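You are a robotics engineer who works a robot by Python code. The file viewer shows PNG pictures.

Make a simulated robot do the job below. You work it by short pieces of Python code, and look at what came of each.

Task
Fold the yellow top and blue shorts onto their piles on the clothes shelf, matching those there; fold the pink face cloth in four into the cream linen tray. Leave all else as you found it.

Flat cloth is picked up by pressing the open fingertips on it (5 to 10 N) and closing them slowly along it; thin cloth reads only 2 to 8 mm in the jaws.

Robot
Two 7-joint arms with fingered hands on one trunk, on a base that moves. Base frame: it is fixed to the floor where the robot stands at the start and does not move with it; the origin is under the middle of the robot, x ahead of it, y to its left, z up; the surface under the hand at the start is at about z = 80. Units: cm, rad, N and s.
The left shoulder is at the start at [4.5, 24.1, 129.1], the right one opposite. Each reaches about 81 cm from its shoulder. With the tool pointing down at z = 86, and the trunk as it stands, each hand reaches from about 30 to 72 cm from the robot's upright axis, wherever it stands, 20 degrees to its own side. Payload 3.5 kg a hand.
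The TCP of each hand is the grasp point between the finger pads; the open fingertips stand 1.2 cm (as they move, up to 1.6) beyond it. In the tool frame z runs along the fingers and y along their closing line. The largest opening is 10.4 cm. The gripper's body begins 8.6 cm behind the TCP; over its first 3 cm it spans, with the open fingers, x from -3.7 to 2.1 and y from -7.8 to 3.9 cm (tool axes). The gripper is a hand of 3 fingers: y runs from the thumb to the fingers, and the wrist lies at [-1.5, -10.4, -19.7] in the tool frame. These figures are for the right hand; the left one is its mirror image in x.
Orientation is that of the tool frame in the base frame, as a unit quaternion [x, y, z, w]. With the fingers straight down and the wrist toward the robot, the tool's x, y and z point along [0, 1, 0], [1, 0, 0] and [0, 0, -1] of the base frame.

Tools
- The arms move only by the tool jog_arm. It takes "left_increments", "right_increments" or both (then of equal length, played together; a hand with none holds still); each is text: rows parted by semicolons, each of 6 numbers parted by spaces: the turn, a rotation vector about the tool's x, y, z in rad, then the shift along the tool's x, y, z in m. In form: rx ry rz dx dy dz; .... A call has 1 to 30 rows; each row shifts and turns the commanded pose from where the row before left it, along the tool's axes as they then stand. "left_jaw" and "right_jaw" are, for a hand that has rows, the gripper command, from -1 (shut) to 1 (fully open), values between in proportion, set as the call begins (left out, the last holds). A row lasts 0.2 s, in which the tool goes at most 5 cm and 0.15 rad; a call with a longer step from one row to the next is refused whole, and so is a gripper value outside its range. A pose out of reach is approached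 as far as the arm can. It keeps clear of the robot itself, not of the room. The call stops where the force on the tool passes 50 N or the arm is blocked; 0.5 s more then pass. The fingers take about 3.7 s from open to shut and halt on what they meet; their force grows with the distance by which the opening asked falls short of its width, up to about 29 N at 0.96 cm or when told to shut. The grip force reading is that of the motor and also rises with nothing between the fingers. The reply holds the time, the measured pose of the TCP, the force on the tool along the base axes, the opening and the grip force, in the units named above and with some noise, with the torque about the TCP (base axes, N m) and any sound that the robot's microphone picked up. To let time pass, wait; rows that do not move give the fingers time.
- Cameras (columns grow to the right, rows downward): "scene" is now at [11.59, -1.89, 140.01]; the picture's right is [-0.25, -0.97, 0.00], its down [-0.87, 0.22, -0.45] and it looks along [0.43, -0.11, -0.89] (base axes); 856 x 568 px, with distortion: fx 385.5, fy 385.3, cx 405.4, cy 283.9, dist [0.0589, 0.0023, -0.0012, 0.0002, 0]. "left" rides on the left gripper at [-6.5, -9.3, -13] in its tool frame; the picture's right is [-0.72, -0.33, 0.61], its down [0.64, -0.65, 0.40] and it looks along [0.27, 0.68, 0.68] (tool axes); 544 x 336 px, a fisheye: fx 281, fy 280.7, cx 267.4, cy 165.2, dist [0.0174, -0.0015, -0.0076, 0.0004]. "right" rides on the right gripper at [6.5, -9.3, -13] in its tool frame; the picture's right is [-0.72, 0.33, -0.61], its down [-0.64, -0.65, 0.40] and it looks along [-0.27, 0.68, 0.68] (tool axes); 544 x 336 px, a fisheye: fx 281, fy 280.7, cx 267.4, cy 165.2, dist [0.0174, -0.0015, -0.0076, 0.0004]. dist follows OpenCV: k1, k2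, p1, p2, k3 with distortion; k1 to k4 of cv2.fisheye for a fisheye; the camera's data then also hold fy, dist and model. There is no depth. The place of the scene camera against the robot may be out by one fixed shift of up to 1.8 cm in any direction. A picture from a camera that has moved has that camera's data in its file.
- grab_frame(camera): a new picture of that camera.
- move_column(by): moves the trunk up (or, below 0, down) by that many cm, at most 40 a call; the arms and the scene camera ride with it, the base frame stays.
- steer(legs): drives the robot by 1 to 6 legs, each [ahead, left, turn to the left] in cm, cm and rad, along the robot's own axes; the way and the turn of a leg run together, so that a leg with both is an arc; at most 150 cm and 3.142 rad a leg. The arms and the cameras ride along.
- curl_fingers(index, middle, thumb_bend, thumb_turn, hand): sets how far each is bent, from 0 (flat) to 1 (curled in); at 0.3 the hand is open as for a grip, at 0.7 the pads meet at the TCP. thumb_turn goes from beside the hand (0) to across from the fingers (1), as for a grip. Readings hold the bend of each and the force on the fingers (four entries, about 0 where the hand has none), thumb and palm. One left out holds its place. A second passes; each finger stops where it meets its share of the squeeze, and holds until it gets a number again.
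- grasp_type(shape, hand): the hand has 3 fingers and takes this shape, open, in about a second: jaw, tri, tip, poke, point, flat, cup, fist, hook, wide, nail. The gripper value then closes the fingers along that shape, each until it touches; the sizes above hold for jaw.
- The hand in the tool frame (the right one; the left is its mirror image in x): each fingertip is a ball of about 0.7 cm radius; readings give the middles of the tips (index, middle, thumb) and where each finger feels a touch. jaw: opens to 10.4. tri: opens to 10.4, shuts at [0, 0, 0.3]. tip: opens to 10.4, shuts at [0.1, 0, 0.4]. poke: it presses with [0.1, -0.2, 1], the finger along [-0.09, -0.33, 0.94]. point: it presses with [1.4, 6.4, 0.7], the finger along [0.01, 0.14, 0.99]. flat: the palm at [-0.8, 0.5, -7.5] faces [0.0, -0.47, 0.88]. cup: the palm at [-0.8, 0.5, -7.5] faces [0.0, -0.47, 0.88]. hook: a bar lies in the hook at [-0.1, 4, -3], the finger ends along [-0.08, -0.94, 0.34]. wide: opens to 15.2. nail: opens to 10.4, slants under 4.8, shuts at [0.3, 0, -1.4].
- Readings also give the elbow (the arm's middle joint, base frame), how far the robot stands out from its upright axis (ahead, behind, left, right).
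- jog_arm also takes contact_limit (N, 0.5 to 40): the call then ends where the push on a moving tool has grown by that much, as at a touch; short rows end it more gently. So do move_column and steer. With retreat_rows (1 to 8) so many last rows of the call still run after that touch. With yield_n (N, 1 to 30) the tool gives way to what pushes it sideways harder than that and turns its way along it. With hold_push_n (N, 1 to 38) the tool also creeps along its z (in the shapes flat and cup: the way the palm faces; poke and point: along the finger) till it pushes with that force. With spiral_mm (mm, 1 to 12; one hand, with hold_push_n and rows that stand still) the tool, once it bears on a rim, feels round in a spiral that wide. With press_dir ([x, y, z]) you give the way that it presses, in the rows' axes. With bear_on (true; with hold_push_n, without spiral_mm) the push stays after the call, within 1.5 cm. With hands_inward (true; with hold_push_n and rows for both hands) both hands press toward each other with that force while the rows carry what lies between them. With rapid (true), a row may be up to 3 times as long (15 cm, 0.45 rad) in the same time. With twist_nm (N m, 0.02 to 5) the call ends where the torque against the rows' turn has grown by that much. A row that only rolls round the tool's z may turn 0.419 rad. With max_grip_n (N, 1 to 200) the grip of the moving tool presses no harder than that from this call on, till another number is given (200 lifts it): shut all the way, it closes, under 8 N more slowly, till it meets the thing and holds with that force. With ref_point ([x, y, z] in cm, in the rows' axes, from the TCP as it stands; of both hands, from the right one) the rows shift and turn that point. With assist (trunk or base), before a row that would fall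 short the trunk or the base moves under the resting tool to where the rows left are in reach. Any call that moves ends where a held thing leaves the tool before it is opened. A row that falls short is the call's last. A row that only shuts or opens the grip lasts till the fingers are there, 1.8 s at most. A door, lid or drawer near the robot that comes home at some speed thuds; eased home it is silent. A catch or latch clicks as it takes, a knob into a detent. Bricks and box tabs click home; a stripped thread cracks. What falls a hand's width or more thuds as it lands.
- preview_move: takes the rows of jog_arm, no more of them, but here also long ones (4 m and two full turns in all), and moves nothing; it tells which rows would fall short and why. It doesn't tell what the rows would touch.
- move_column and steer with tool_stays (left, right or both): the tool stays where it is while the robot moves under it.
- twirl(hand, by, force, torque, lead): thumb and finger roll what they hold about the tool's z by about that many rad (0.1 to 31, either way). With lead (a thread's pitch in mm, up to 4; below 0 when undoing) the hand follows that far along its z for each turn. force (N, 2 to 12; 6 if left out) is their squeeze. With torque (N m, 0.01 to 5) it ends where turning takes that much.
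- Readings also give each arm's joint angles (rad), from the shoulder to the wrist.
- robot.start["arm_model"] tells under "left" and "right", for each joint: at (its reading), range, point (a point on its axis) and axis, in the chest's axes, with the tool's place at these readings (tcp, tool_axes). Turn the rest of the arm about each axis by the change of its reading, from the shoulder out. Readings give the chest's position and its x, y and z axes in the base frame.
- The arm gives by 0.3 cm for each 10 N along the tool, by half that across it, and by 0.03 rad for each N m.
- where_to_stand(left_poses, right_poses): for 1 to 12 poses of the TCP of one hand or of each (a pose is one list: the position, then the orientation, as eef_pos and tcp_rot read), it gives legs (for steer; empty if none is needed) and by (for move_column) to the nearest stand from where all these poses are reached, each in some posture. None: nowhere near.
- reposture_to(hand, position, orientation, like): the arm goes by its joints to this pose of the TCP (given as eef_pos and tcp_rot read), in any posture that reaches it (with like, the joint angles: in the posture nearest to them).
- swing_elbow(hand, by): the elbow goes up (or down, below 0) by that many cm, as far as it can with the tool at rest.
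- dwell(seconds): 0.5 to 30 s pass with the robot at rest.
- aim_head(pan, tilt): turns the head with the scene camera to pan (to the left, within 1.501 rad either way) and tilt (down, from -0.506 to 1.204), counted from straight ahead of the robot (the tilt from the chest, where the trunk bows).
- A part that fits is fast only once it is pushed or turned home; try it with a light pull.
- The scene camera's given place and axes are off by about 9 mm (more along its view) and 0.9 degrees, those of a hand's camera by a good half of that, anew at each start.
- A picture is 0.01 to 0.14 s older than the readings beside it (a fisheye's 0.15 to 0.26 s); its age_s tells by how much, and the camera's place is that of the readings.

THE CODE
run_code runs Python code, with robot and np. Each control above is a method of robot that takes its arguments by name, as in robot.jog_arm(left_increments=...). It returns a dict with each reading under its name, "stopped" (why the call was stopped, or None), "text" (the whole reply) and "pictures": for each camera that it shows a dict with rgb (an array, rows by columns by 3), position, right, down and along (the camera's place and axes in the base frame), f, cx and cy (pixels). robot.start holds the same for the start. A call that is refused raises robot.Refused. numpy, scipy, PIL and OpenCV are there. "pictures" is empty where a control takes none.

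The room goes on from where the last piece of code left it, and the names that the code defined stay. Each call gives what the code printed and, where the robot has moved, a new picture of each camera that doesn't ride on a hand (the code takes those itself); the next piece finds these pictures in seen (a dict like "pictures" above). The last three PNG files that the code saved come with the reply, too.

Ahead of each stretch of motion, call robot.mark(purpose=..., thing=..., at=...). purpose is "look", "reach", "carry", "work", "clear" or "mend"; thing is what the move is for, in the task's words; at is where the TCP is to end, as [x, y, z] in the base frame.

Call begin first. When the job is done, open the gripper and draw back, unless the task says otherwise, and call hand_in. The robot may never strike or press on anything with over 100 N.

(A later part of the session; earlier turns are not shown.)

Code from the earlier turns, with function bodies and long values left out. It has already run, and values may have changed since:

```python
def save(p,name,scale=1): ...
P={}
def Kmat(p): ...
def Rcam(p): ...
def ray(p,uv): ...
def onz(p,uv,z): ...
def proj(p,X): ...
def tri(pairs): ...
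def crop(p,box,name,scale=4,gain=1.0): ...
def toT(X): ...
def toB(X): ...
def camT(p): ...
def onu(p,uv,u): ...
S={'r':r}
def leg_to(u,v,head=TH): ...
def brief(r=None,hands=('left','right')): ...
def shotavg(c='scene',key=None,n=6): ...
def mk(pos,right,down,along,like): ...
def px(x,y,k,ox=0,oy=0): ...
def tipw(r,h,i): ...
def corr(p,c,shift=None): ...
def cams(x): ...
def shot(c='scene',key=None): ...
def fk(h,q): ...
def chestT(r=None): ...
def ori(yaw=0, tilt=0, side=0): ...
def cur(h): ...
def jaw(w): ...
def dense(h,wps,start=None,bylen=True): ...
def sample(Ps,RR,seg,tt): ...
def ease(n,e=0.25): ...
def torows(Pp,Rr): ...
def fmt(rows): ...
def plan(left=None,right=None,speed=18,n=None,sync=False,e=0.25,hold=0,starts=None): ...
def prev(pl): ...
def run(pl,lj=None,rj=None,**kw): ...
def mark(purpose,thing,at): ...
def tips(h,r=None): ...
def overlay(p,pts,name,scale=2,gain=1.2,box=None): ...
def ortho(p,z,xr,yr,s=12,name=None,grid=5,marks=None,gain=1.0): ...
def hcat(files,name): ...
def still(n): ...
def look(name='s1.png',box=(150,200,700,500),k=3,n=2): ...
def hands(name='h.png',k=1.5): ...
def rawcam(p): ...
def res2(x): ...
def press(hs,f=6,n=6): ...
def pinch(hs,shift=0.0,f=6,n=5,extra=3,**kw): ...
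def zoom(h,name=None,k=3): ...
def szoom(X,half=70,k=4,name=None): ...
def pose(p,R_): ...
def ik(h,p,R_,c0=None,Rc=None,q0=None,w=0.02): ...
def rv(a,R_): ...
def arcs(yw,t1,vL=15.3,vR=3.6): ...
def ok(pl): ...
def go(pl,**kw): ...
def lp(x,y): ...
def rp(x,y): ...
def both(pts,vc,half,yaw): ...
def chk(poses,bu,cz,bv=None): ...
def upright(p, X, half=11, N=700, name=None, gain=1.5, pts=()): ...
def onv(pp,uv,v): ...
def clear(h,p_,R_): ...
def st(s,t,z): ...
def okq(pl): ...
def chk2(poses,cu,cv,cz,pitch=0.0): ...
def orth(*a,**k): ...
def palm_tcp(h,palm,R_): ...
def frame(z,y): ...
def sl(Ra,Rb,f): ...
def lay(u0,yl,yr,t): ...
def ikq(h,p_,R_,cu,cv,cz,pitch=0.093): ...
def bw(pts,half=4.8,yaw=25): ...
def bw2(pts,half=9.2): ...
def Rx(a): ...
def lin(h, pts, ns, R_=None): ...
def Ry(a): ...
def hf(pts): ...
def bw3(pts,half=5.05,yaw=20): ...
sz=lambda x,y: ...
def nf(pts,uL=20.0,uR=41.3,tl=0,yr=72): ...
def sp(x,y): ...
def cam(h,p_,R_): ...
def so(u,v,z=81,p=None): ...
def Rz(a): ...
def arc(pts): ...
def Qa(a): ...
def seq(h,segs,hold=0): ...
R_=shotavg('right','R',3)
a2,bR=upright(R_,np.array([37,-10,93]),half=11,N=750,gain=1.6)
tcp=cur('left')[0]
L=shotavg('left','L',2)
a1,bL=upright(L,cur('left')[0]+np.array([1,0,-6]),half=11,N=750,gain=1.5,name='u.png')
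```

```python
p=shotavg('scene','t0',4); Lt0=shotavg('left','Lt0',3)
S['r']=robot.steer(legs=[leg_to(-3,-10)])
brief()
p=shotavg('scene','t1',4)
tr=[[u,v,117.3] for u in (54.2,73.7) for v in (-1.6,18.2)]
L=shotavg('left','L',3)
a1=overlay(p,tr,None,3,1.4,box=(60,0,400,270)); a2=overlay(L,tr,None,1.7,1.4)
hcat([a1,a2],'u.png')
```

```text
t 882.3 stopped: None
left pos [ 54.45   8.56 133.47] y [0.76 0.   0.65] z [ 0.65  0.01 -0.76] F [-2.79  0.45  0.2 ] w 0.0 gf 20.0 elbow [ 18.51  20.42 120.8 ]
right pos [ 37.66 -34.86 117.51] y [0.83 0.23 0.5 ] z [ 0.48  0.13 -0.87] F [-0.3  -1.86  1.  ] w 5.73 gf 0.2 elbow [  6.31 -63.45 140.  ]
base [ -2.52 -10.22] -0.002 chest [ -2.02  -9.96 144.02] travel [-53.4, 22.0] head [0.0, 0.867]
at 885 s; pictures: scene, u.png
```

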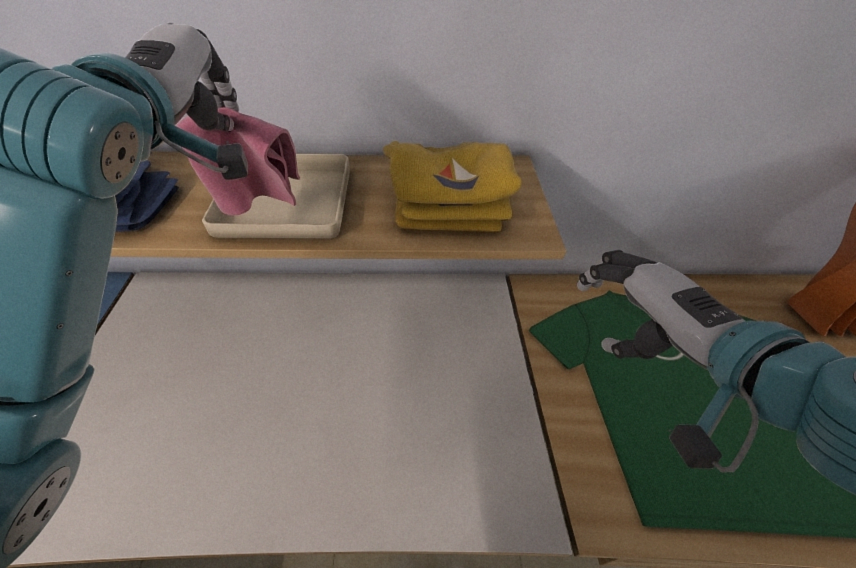

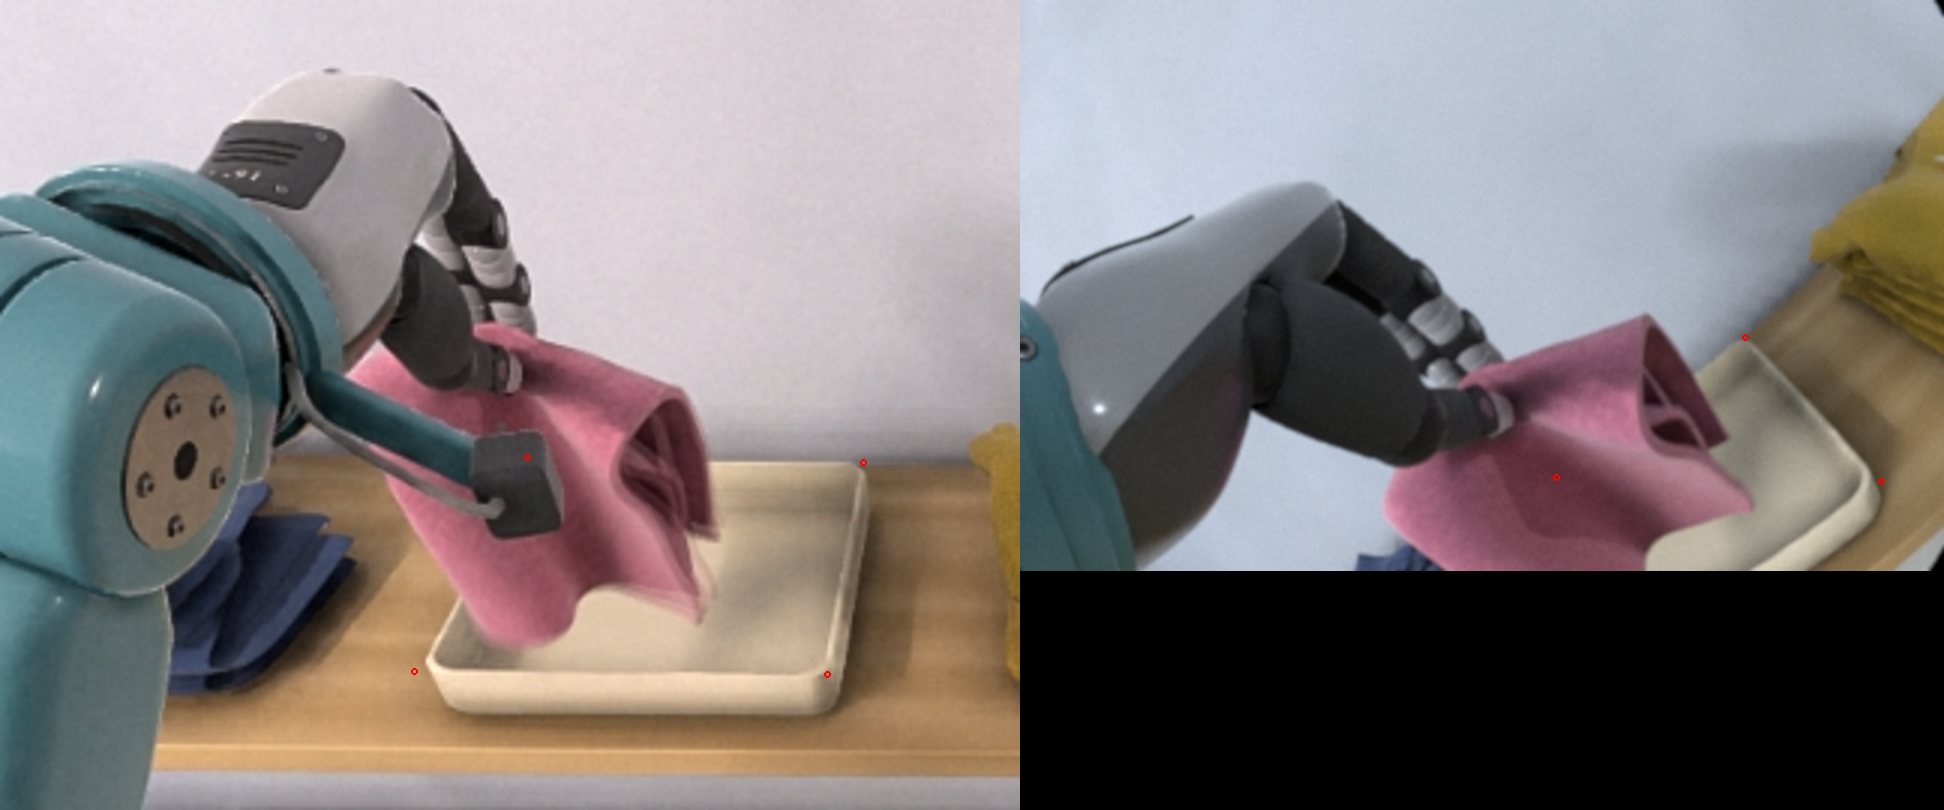

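```python
p=shotavg('scene','t1',4)
ortho(p,117.3,(48,80),(-8,24),s=26,name='o.png',gain=1.4)
def s3(x,y): return (60+x/3-.5,y/3-.5)
def l17(x,y): return ((x-1020)/1.7-.5,y/1.7-.5)
print('far right corner',tri([(P['t1'],s3(862,465)),(L,l17(1745,342))]))
print('near right corner',tri([(P['t1'],s3(833,670)),(L,l17(1877,485))]))
R_=shotavg('right','R',3)
a2,bR=upright(R_,np.array([60,8,122]),half=18,N=750,gain=1.6,name='u.png')
```

```text
far right corner (array([ 73.91,  -1.42, 116.94]), [0.06, 0.06])
near right corner (array([ 54.73,  -1.58, 116.93]), [0.24, 0.24])
at 885 s; pictures: o.png, u.png
```

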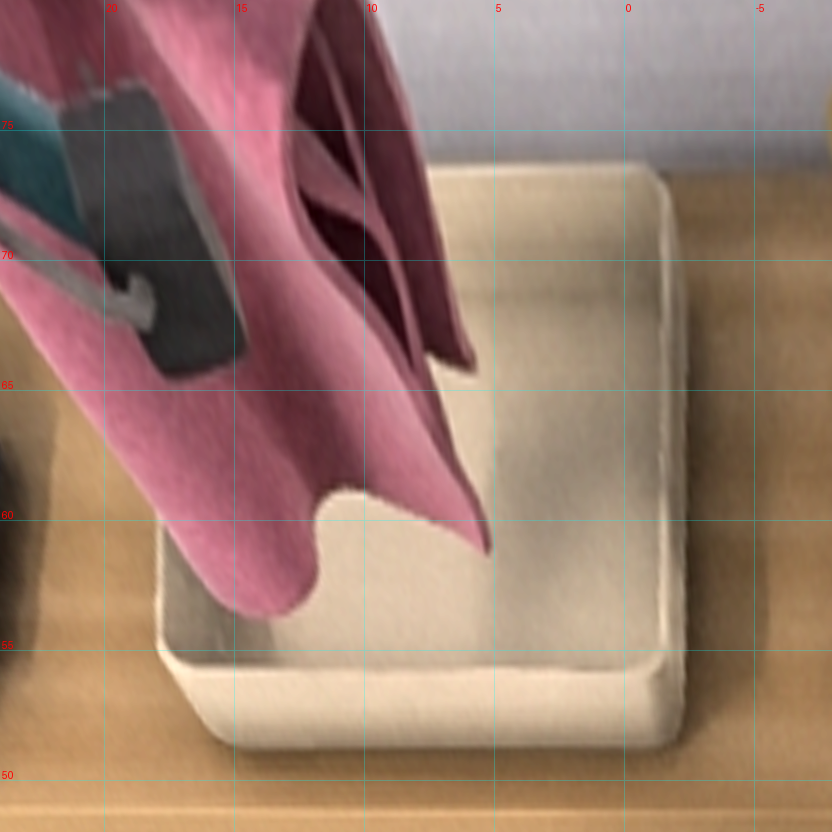

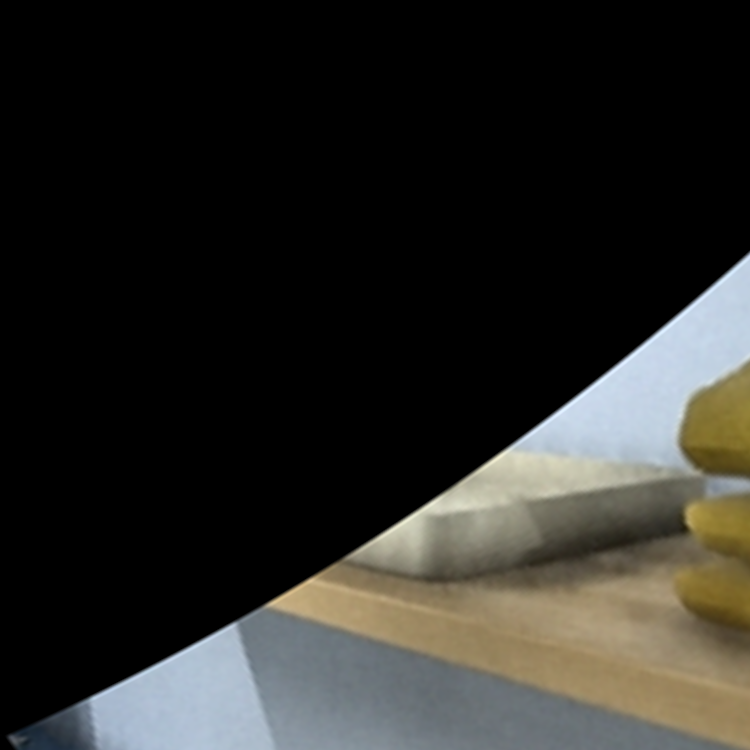

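```python
mark('carry','pink face cloth',[59.8,8.1,117.2])
W=[([63,8.2,133.5],ori(-1,41)),([68.2,8.1,132],ori(-1,43)),([69.1,8.1,128.5],ori(-1,46)),([67.5,8.1,126.2],ori(-1,49)),([64.7,8.1,124.1],ori(-1,48))]
W2=[([61.6,8.1,121],ori(-1,38)),([59.8,8.1,117.3],ori(-1,22))]
print(okq(plan(left=W+W2,n=28)))
go(plan(left=W,speed=8))
brief(hands=('left',))
p=shotavg('scene','t1',4); L=shotavg('left','L',3)
a1=overlay(p,[],None,4,1.4,box=(160,80,380,270)); a2,bL=upright(L,np.array([65,8,118.5]),half=12,N=760,gain=1.5)
hcat([a1,a2],'u.png')
```

```text
True
t 888.9 stopped: None
left pos [ 64.74   8.09 124.04] y [ 0.67 -0.01  0.74] z [ 0.74 -0.01 -0.67] F [-1.4  -0.81  0.7 ] w 0.0 gf 20.3 elbow [ 18.37  19.71 120.6 ]
base [ -2.5  -10.22] -0.002 chest [ -1.92  -9.96 144.06] travel [-53.4, 22.0] head [0.0, 0.867]
at 889 s; pictures: scene, u.png
```

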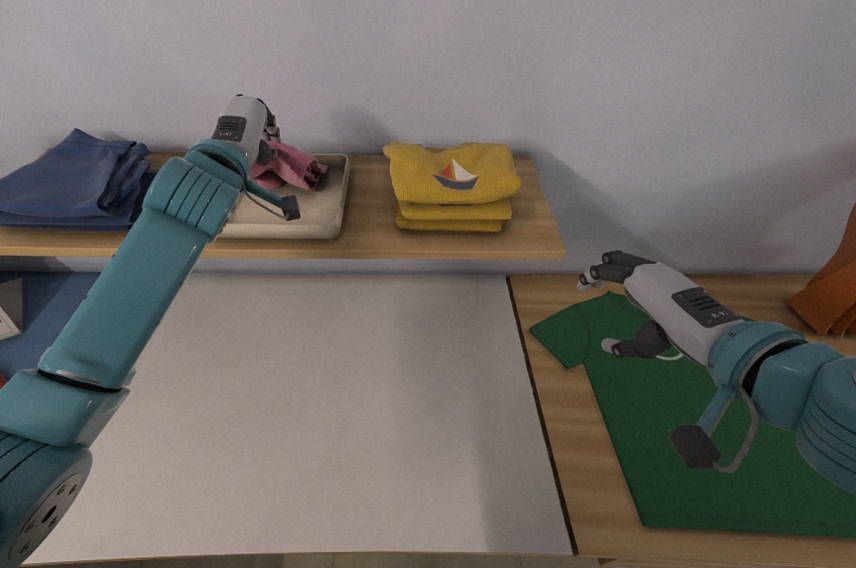

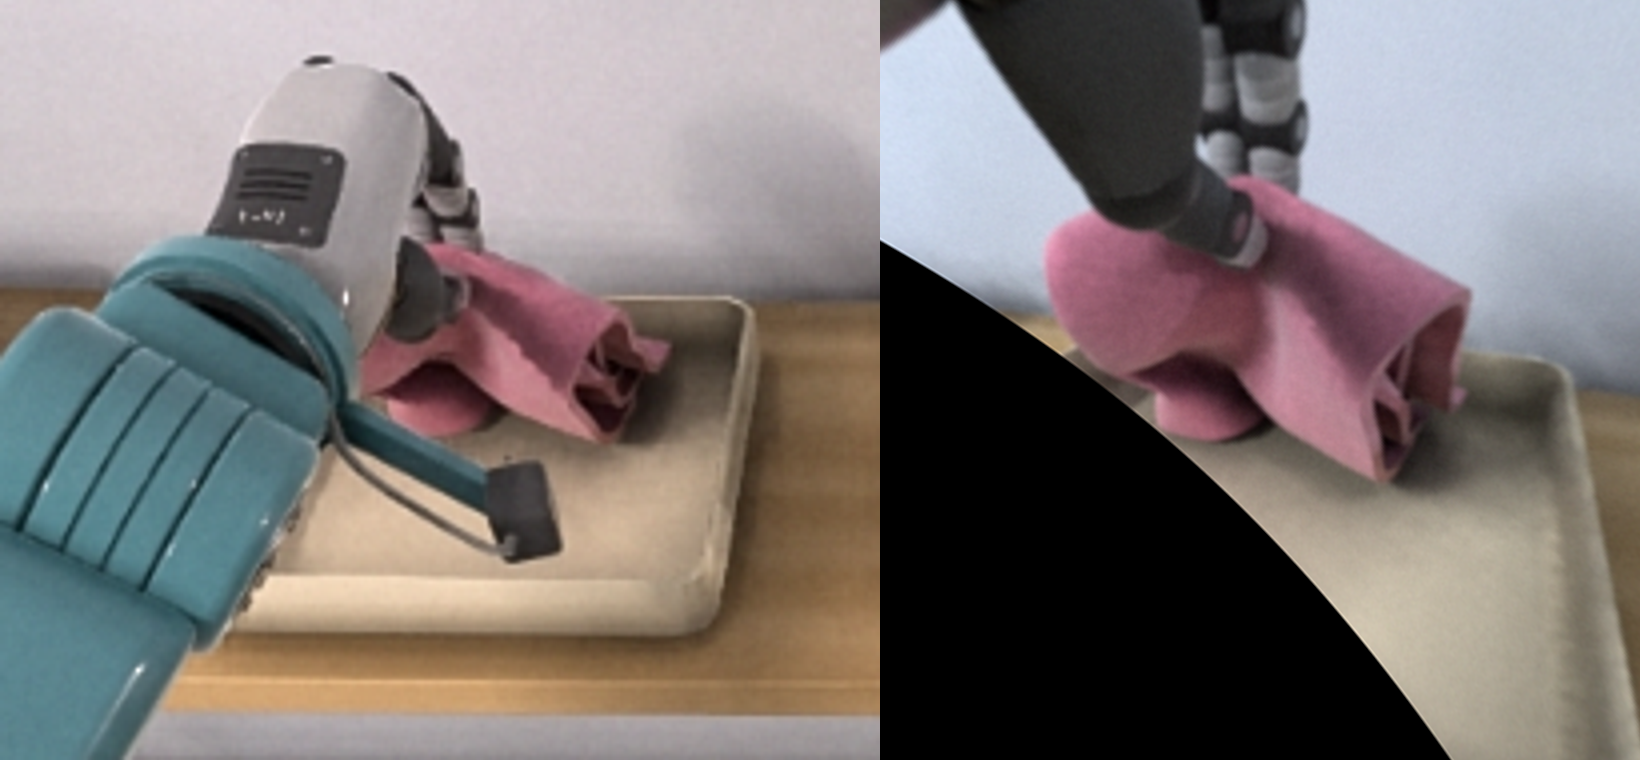

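```python
t1=P['t1']
def s4(x,y): return (160+x/4-.5,80+y/4-.5)
for n_,a,b in [('left foot',(440,435),(1212,440)),('right knee',(603,442),(1382,482)),('fold right end',(622,315),(1466,292)),('top right corner',(669,343),(1466,393)),('flute',(445,355),(1210,352))]:
    print(n_,tri([(t1,s4(*a)),(L,bL(b[0]-880,b[1]))]))
print('left foot on floor',onz(L,bL(1212-880,440),114.2),onz(t1,s4(440,435),114.2), onz(L,bL(1157-880,420),114.2),onz(L,bL(1268-880,422),114.2))
L=shotavg('left','L',6); R_=shotavg('right','R',4)
a2,bL=upright(L,np.array([66,8,118.5]),half=9,N=900,gain=2.0)
a3,bR=upright(R_,np.array([66,8,118.5]),half=11,N=900,gain=2.0)
hcat([a2,a3],'u.png')
```

```text
left foot (array([ 71.15,  13.03, 111.92]), [0.24, 0.24])
right knee (array([ 64.21,   3.81, 116.22]), [0.03, 0.03])
fold right end (array([ 64.3 ,   2.12, 122.05]), [0.09, 0.09])
top right corner (array([ 71.47,   1.96, 116.33]), [0.04, 0.04])
flute (array([ 66.31,  10.2 , 118.76]), [0.17, 0.17])
left foot on floor [[ 67.87  11.2  114.2 ]] [[ 67.52  11.75 114.2 ]] [[ 68.59  14.16 114.2 ]] [[ 70.16   9.65 114.2 ]]
at 889 s; pictures: u.png
```

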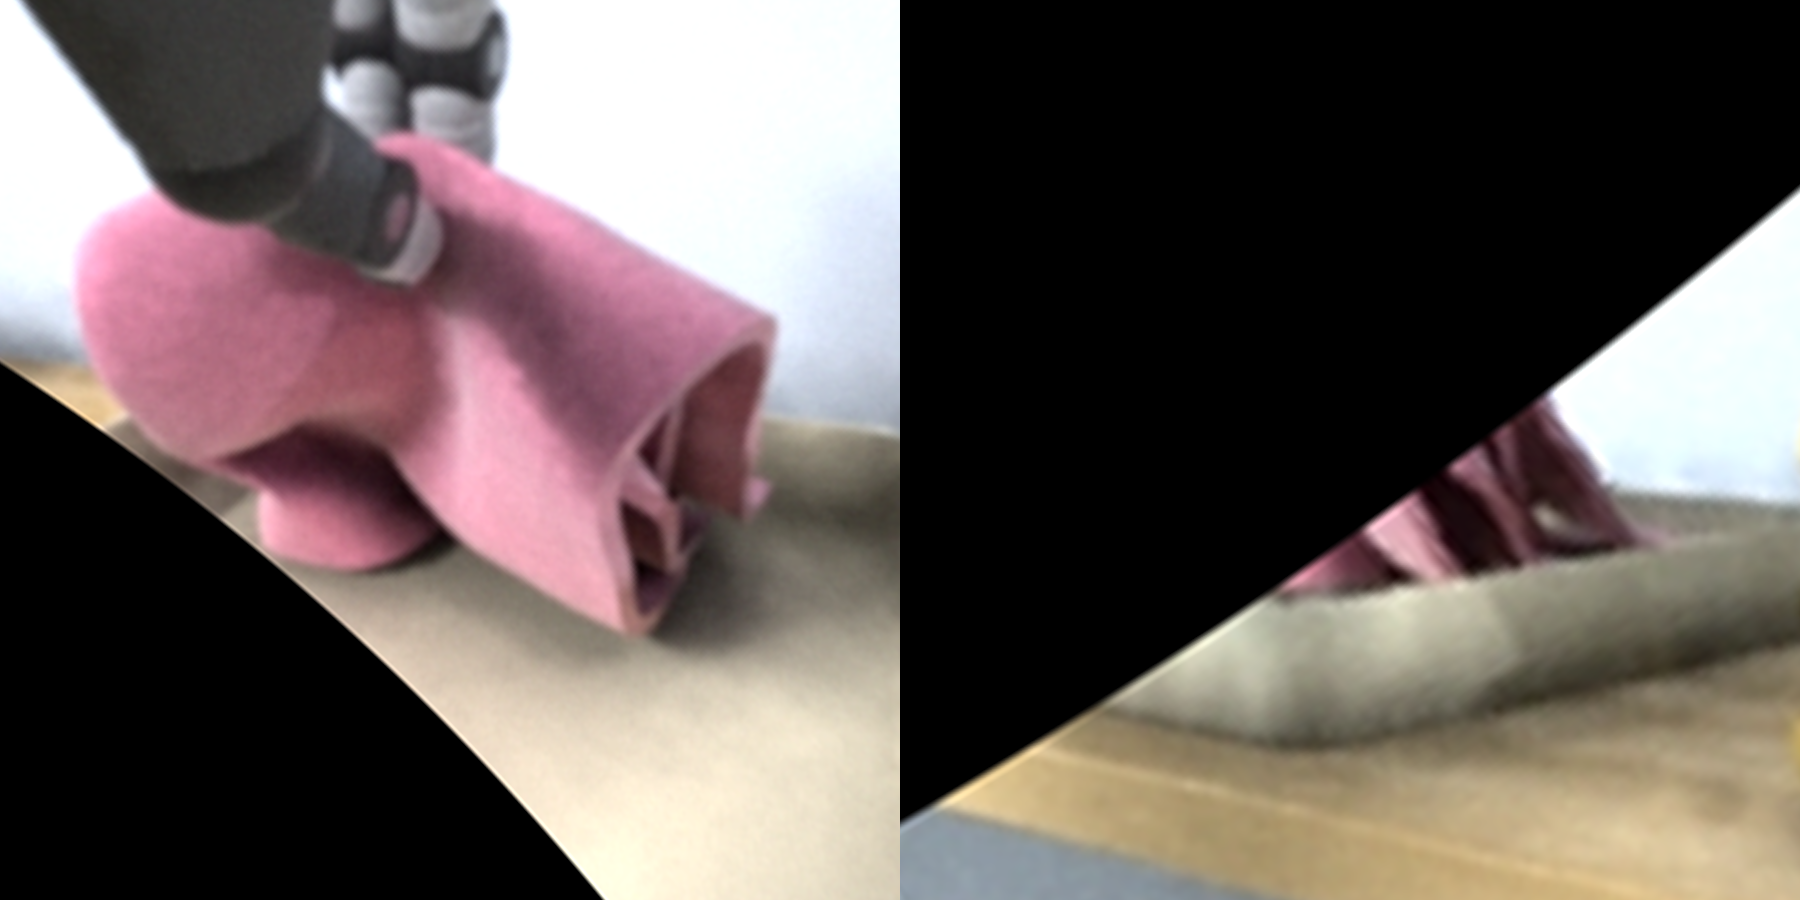

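```python
go(plan(left=[([62.3,8.1,124.0],ori(-1,48)),([59.8,8.1,123.3],ori(-1,46))],speed=5))
brief(hands=('left',))
p=shotavg('scene','t1',4); L=shotavg('left','L',4)
a1=overlay(p,[],None,4,1.4,box=(160,80,380,270)); a2,bL=upright(L,np.array([63,8,118.5]),half=10,N=860,gain=1.8)
hcat([a1,a2],'u.png')
```

```text
t 891.2 stopped: None
left pos [ 59.84   8.09 123.32] y [ 0.69 -0.01  0.72] z [ 0.72 -0.02 -0.69] F [-1.76 -0.96  0.4 ] w 0.0 gf 19.9 elbow [ 15.01  21.   118.6 ]
base [ -2.5  -10.22] -0.002 chest [ -1.91  -9.96 144.06] travel [-53.4, 22.0] head [0.0, 0.867]
at 891 s; pictures: scene, u.png
```

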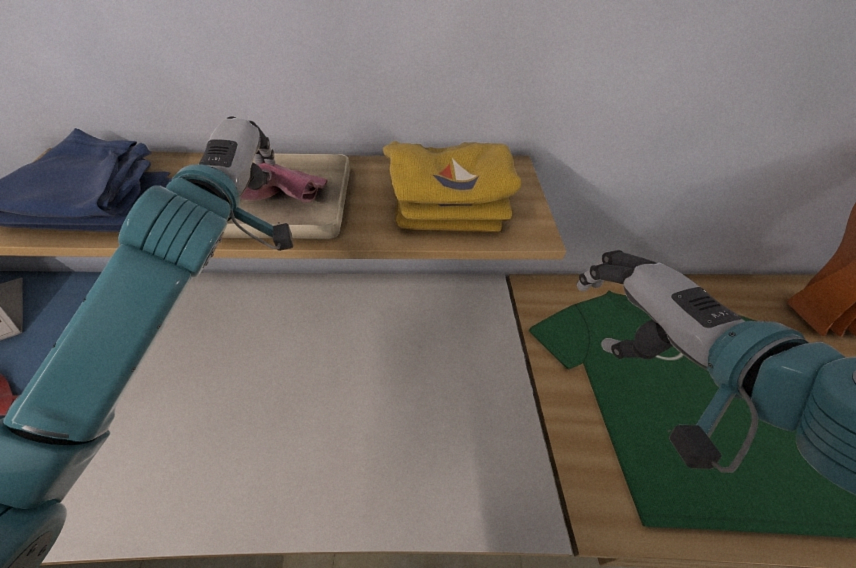

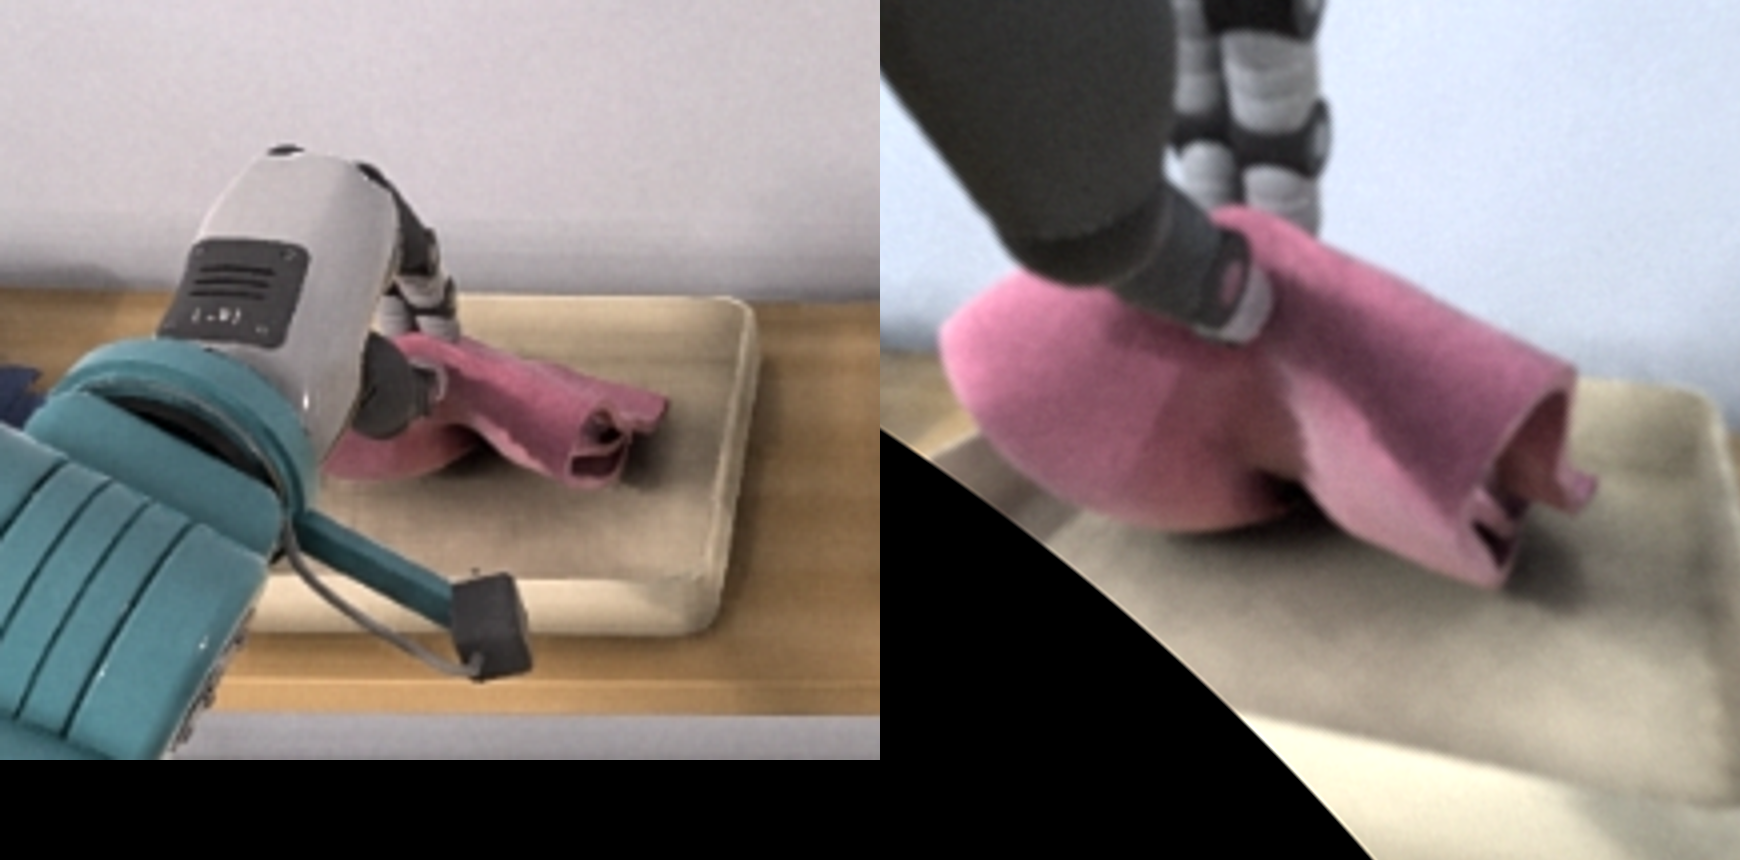

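```python
t1=P['t1']
for n_,a,b in [('top right corner',(668,398),(1595,480)),('right knee',(590,488),(1495,587)),('fold right end',(610,405),(1570,370)),('left belly',(390,481),(1190,532))]:
    print(n_,tri([(t1,s4(*a)),(L,bL(b[0]-880,b[1]))]))
print('flute foot',onz(L,bL(1295-880,505),114.4),onz(t1,s4(485,445),114.4))
R_=shotavg('right','R',4)
a3,bR=upright(R_,np.array([63,8,118.5]),half=11,N=800,gain=2.0)
a1=overlay(t1,[],None,8,1.7,box=(235,150,345,215))
hcat([a1,a3],'u.png')
```

```text
top right corner (array([ 67.36,   1.55, 116.32]), [0.03, 0.03])
right knee (array([ 59.49,   3.28, 117.29]), [0.19, 0.19])
fold right end (array([ 59.37,   2.05, 121.39]), [0.18, 0.18])
left belly (array([ 64.84,  12.77, 114.08]), [0.58, 0.58])
flute foot [[ 67.39   9.93 114.4 ]] [[ 66.55   9.57 114.4 ]]
at 891 s; pictures: u.png
```

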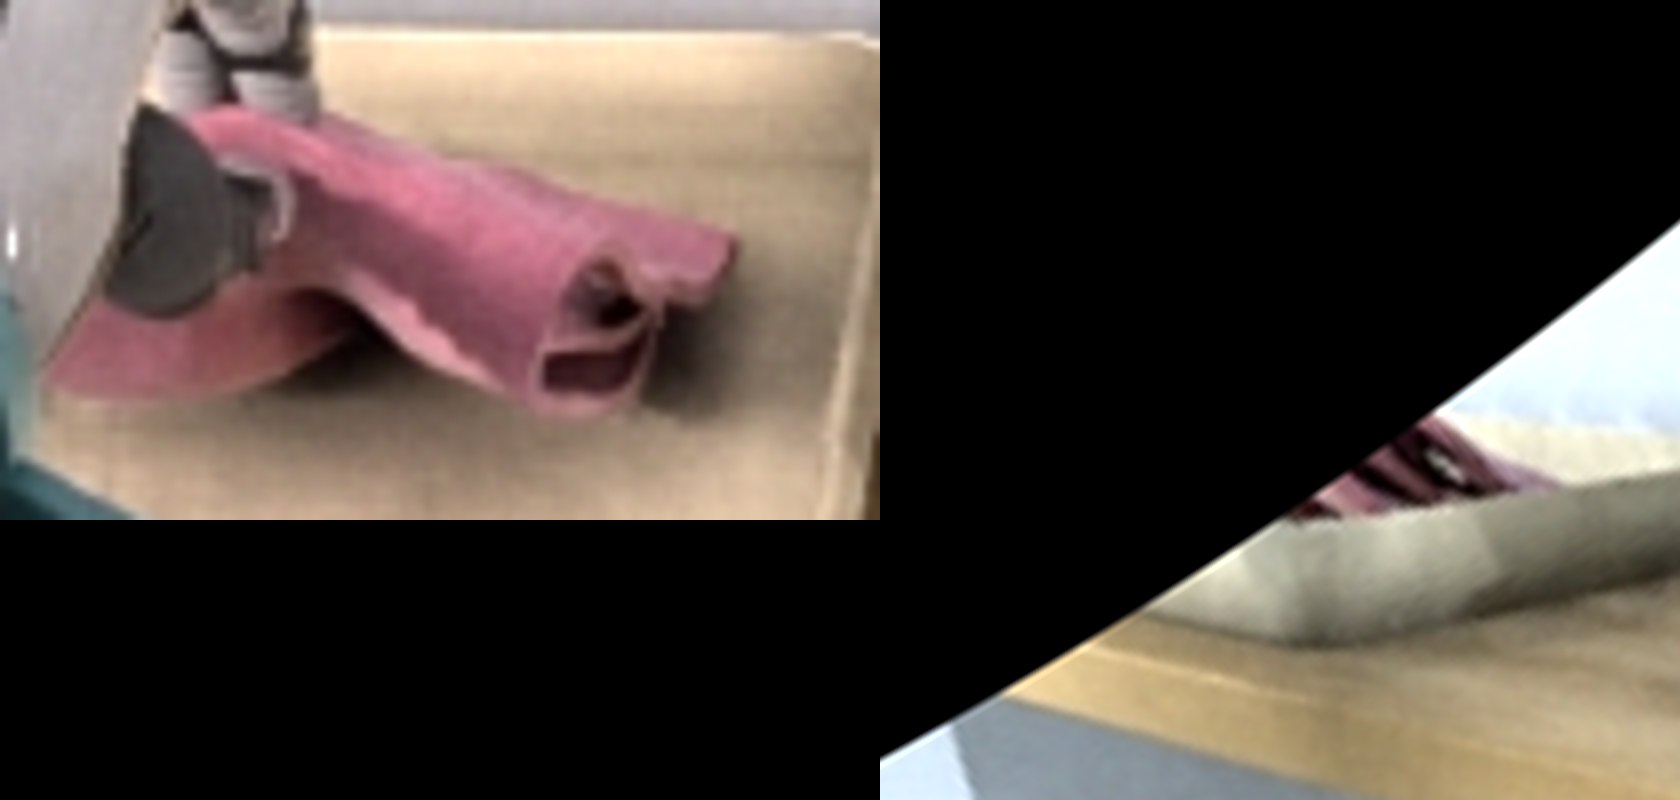

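```python
go(plan(left=[([58.4,8.1,121.2],ori(-1,44)),([58.0,8.1,119.2],ori(-1,38))],speed=4))
brief(hands=('left',))
p=shotavg('scene','t1',4); L=shotavg('left','L',4)
a1=overlay(p,[],None,4,1.4,box=(160,80,380,270)); a2,bL=upright(L,np.array([62,8,116.5]),half=10,N=860,gain=1.8)
hcat([a1,a2],'u.png')
```

```text
t 893.2 stopped: None
left pos [ 57.95   8.07 119.22] y [ 0.79 -0.01  0.61] z [ 0.61 -0.01 -0.79] F [-3.32 -0.1   0.6 ] w 0.0 gf 20.1 elbow [ 14.38  21.71 118.4 ]
base [ -2.5  -10.22] -0.002 chest [ -1.92  -9.96 144.03] travel [-53.4, 22.0] head [0.0, 0.867]
at 893 s; pictures: scene, u.png
```

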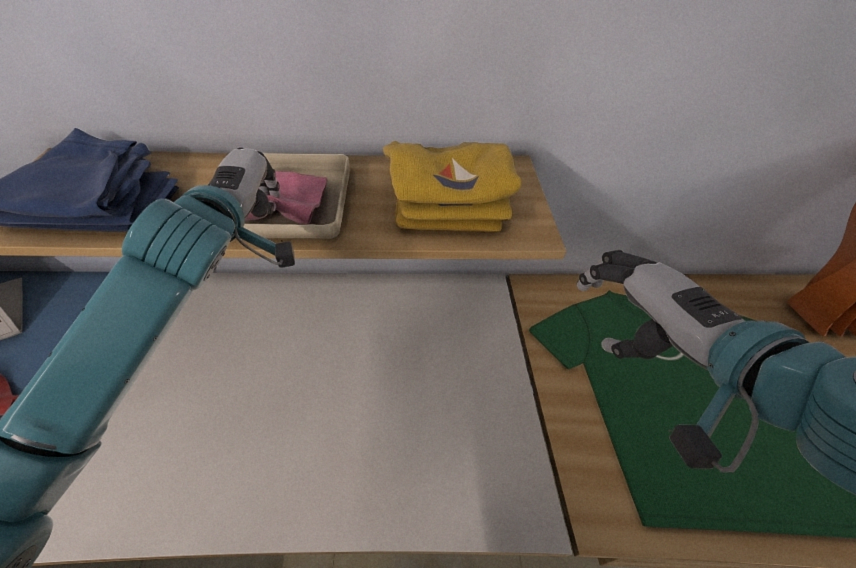

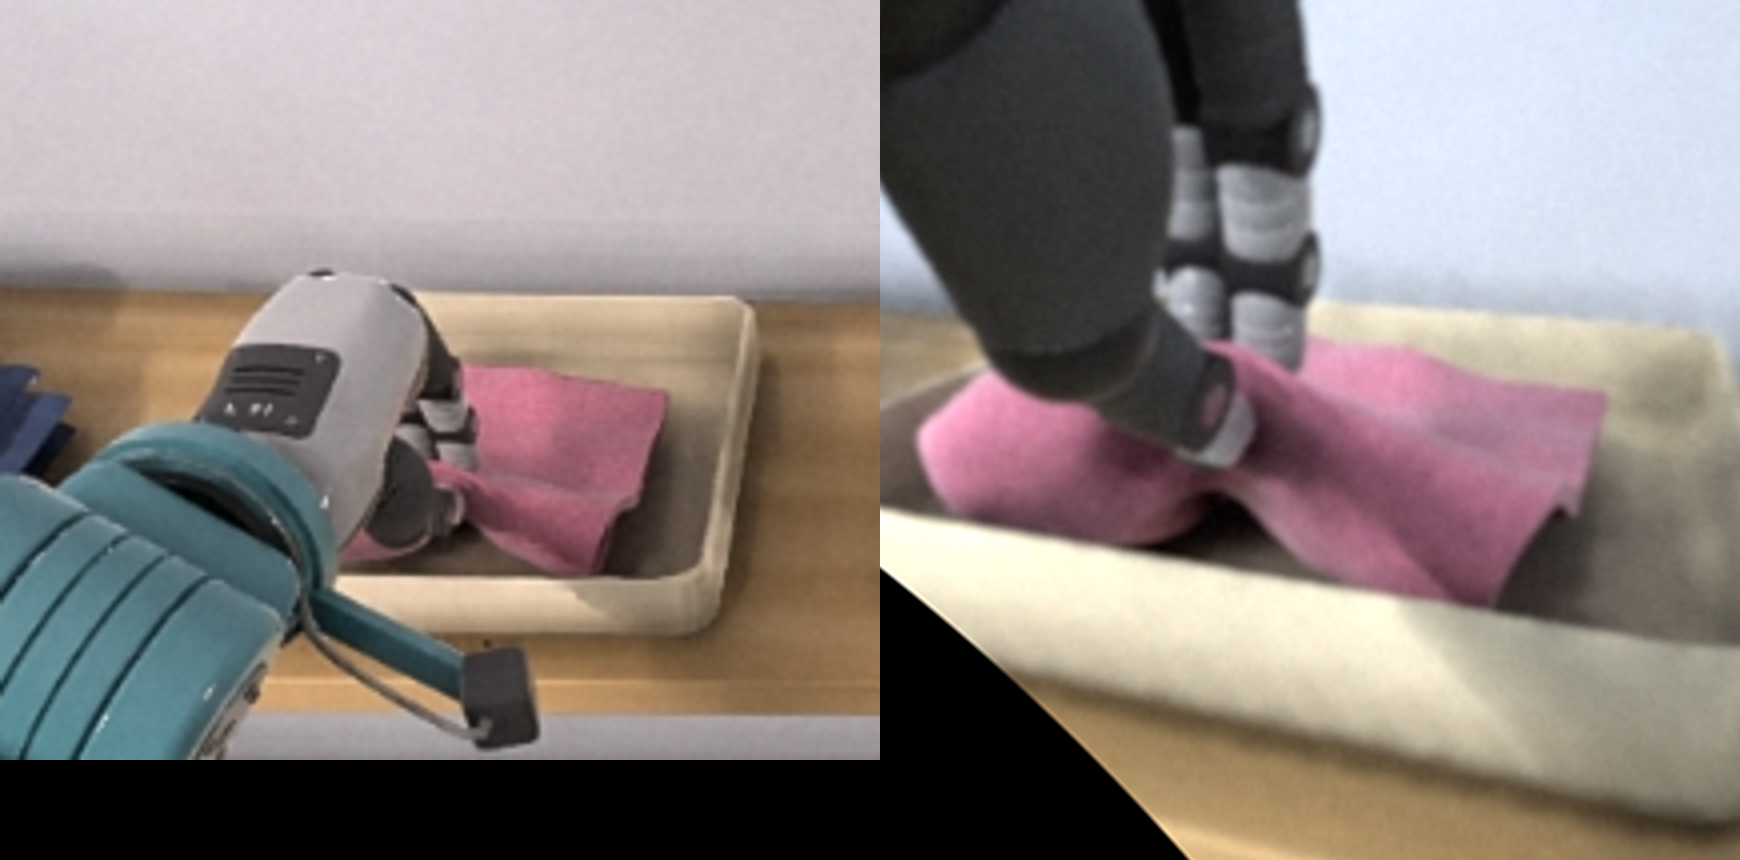

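```python
t1=P['t1']
for n_,a,b in [('top right corner',(667,391),(1607,395)),('right mid',(634,505),(1576,514))]:
    print(n_,tri([(t1,s4(*a)),(L,bL(b[0]-880,b[1]))]))
go(plan(left=[([59.0,8.1,118.0],ori(-1,34)),([60.2,8.1,117.3],ori(-1,28))],speed=3))
brief(hands=('left',)); print(tips('left'))
p=shotavg('scene','t1',4); L=shotavg('left','L',4)
a1=overlay(p,[],None,4,1.4,box=(160,80,380,270)); a2,bL=upright(L,np.array([62,8,116.5]),half=10,N=860,gain=1.8)
hcat([a1,a2],'u.png')
```

```text
top right corner (array([ 67.85,   1.58, 116.25]), [0.06, 0.06])
right mid (array([ 59.97,   1.91, 116.22]), [0.06, 0.06])
t 895.6 stopped: None
left pos [ 60.11   8.1  117.41] y [ 0.88 -0.02  0.47] z [ 0.47 -0.01 -0.88] F [-3.89  0.2   2.5 ] w 0.0 gf 19.4 elbow [ 17.8   21.32 120.6 ]
base [ -2.5  -10.22] -0.002 chest [ -1.96  -9.97 144.03] travel [-53.4, 22.0] head [0.0, 0.867]
[[ 60.83   7.51 117.32]
 [ 60.99   9.07 117.35]
 [ 59.17   8.38 116.39]]
at 896 s; pictures: scene, u.png
```

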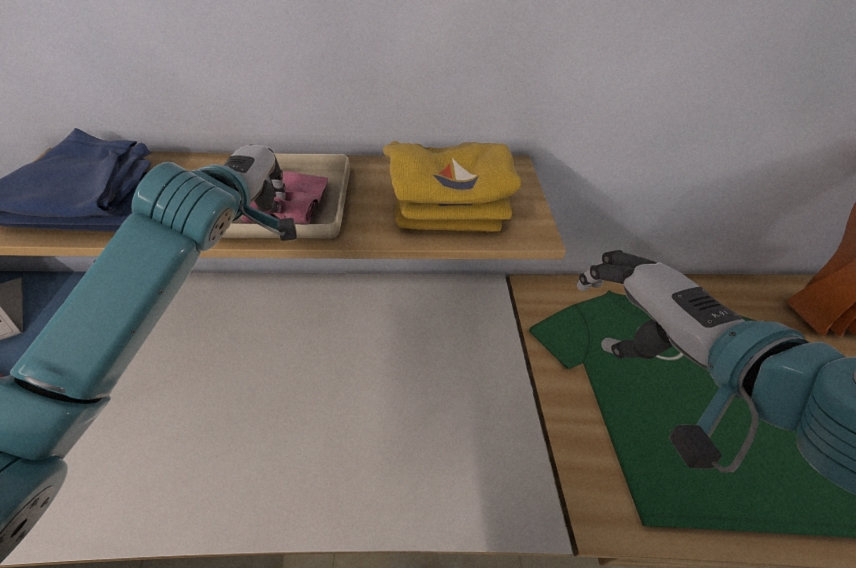

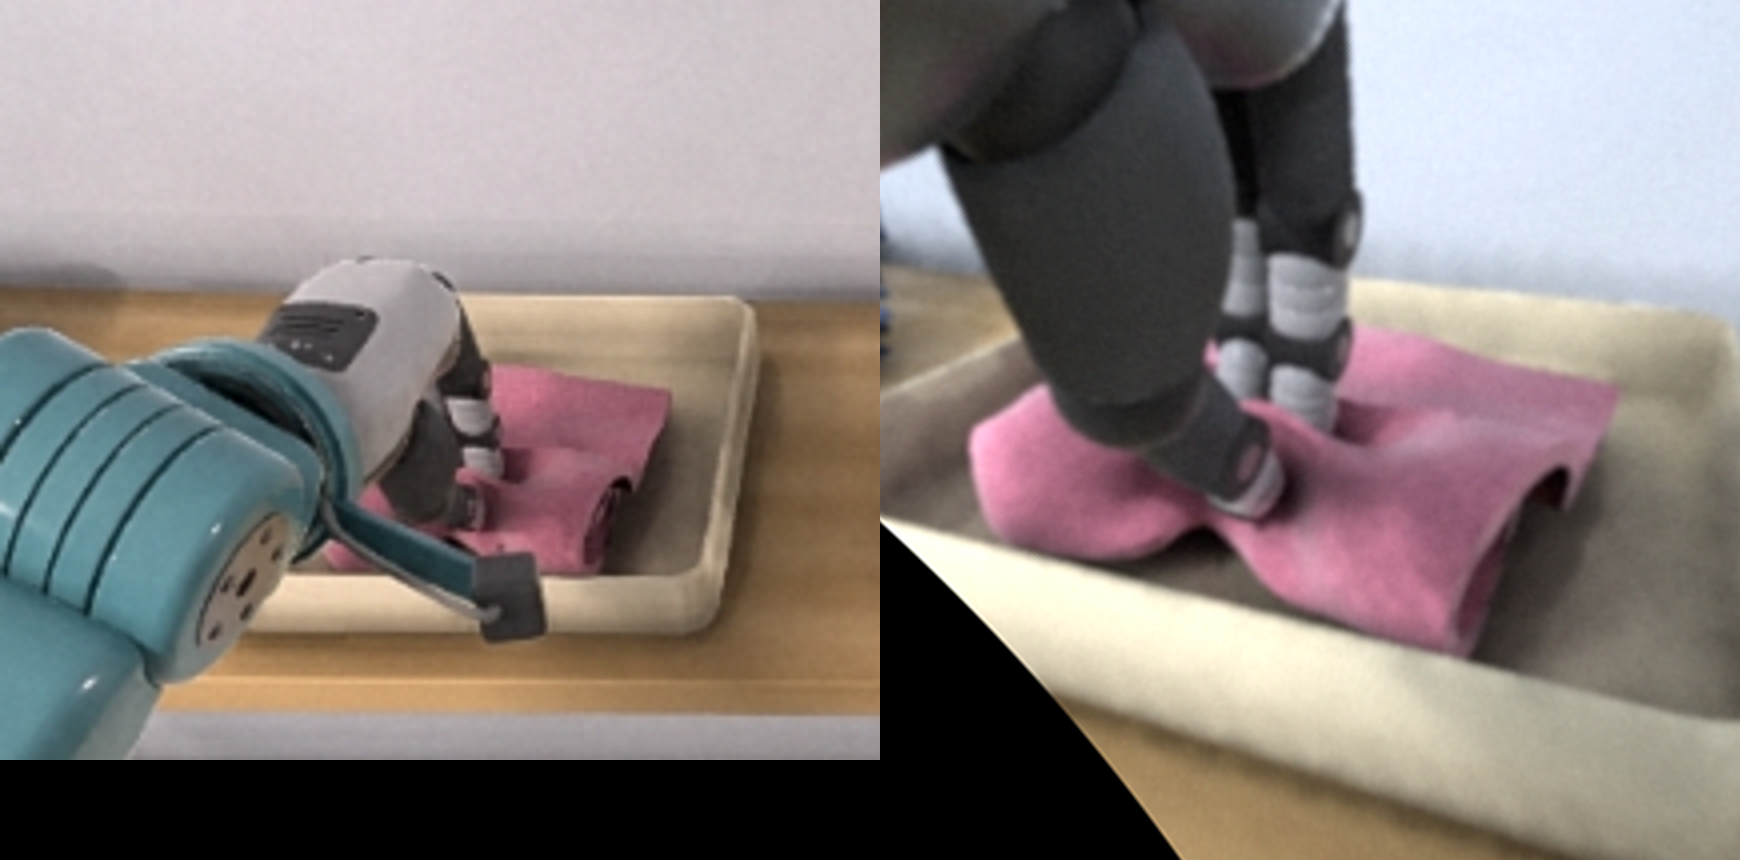

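```python
mark('clear','pink face cloth',[54,13,127])
rows=seq('left',[([59.9,8.1,117.9],ori(-1,25),3),([59.7,8.1,118.9],ori(-1,22),4)])
go({'left':rows},lj=jaw(3.6))
go(plan(left=[([59.2,8.5,122],ori(-1,24)),([55,14,128],ori(-5,32))],speed=9))
brief(hands=('left',))
p=shotavg('scene','t1',6); L=shotavg('left','L',4)
a1=overlay(p,[],None,5,1.5,box=(190,120,370,260)); a2,bL=upright(L,np.array([62,8,116]),half=11,N=860,gain=1.8)
hcat([a1,a2],'u.png')
ortho(p,116,(48,80),(-8,24),s=26,name='o.png',gain=1.5)
```

```text
t 899.6 stopped: None
left pos [ 54.97  13.99 128.06] y [ 0.85 -0.07  0.53] z [ 0.53 -0.05 -0.85] F [-2.   -0.41  0.8 ] w 3.71 gf 0.0 elbow [ 16.25  27.82 122.4 ]
base [ -2.5  -10.22] -0.002 chest [ -1.91  -9.97 144.02] travel [-53.4, 22.0] head [0.0, 0.867]
at 900 s; pictures: scene, u.png, o.png
```

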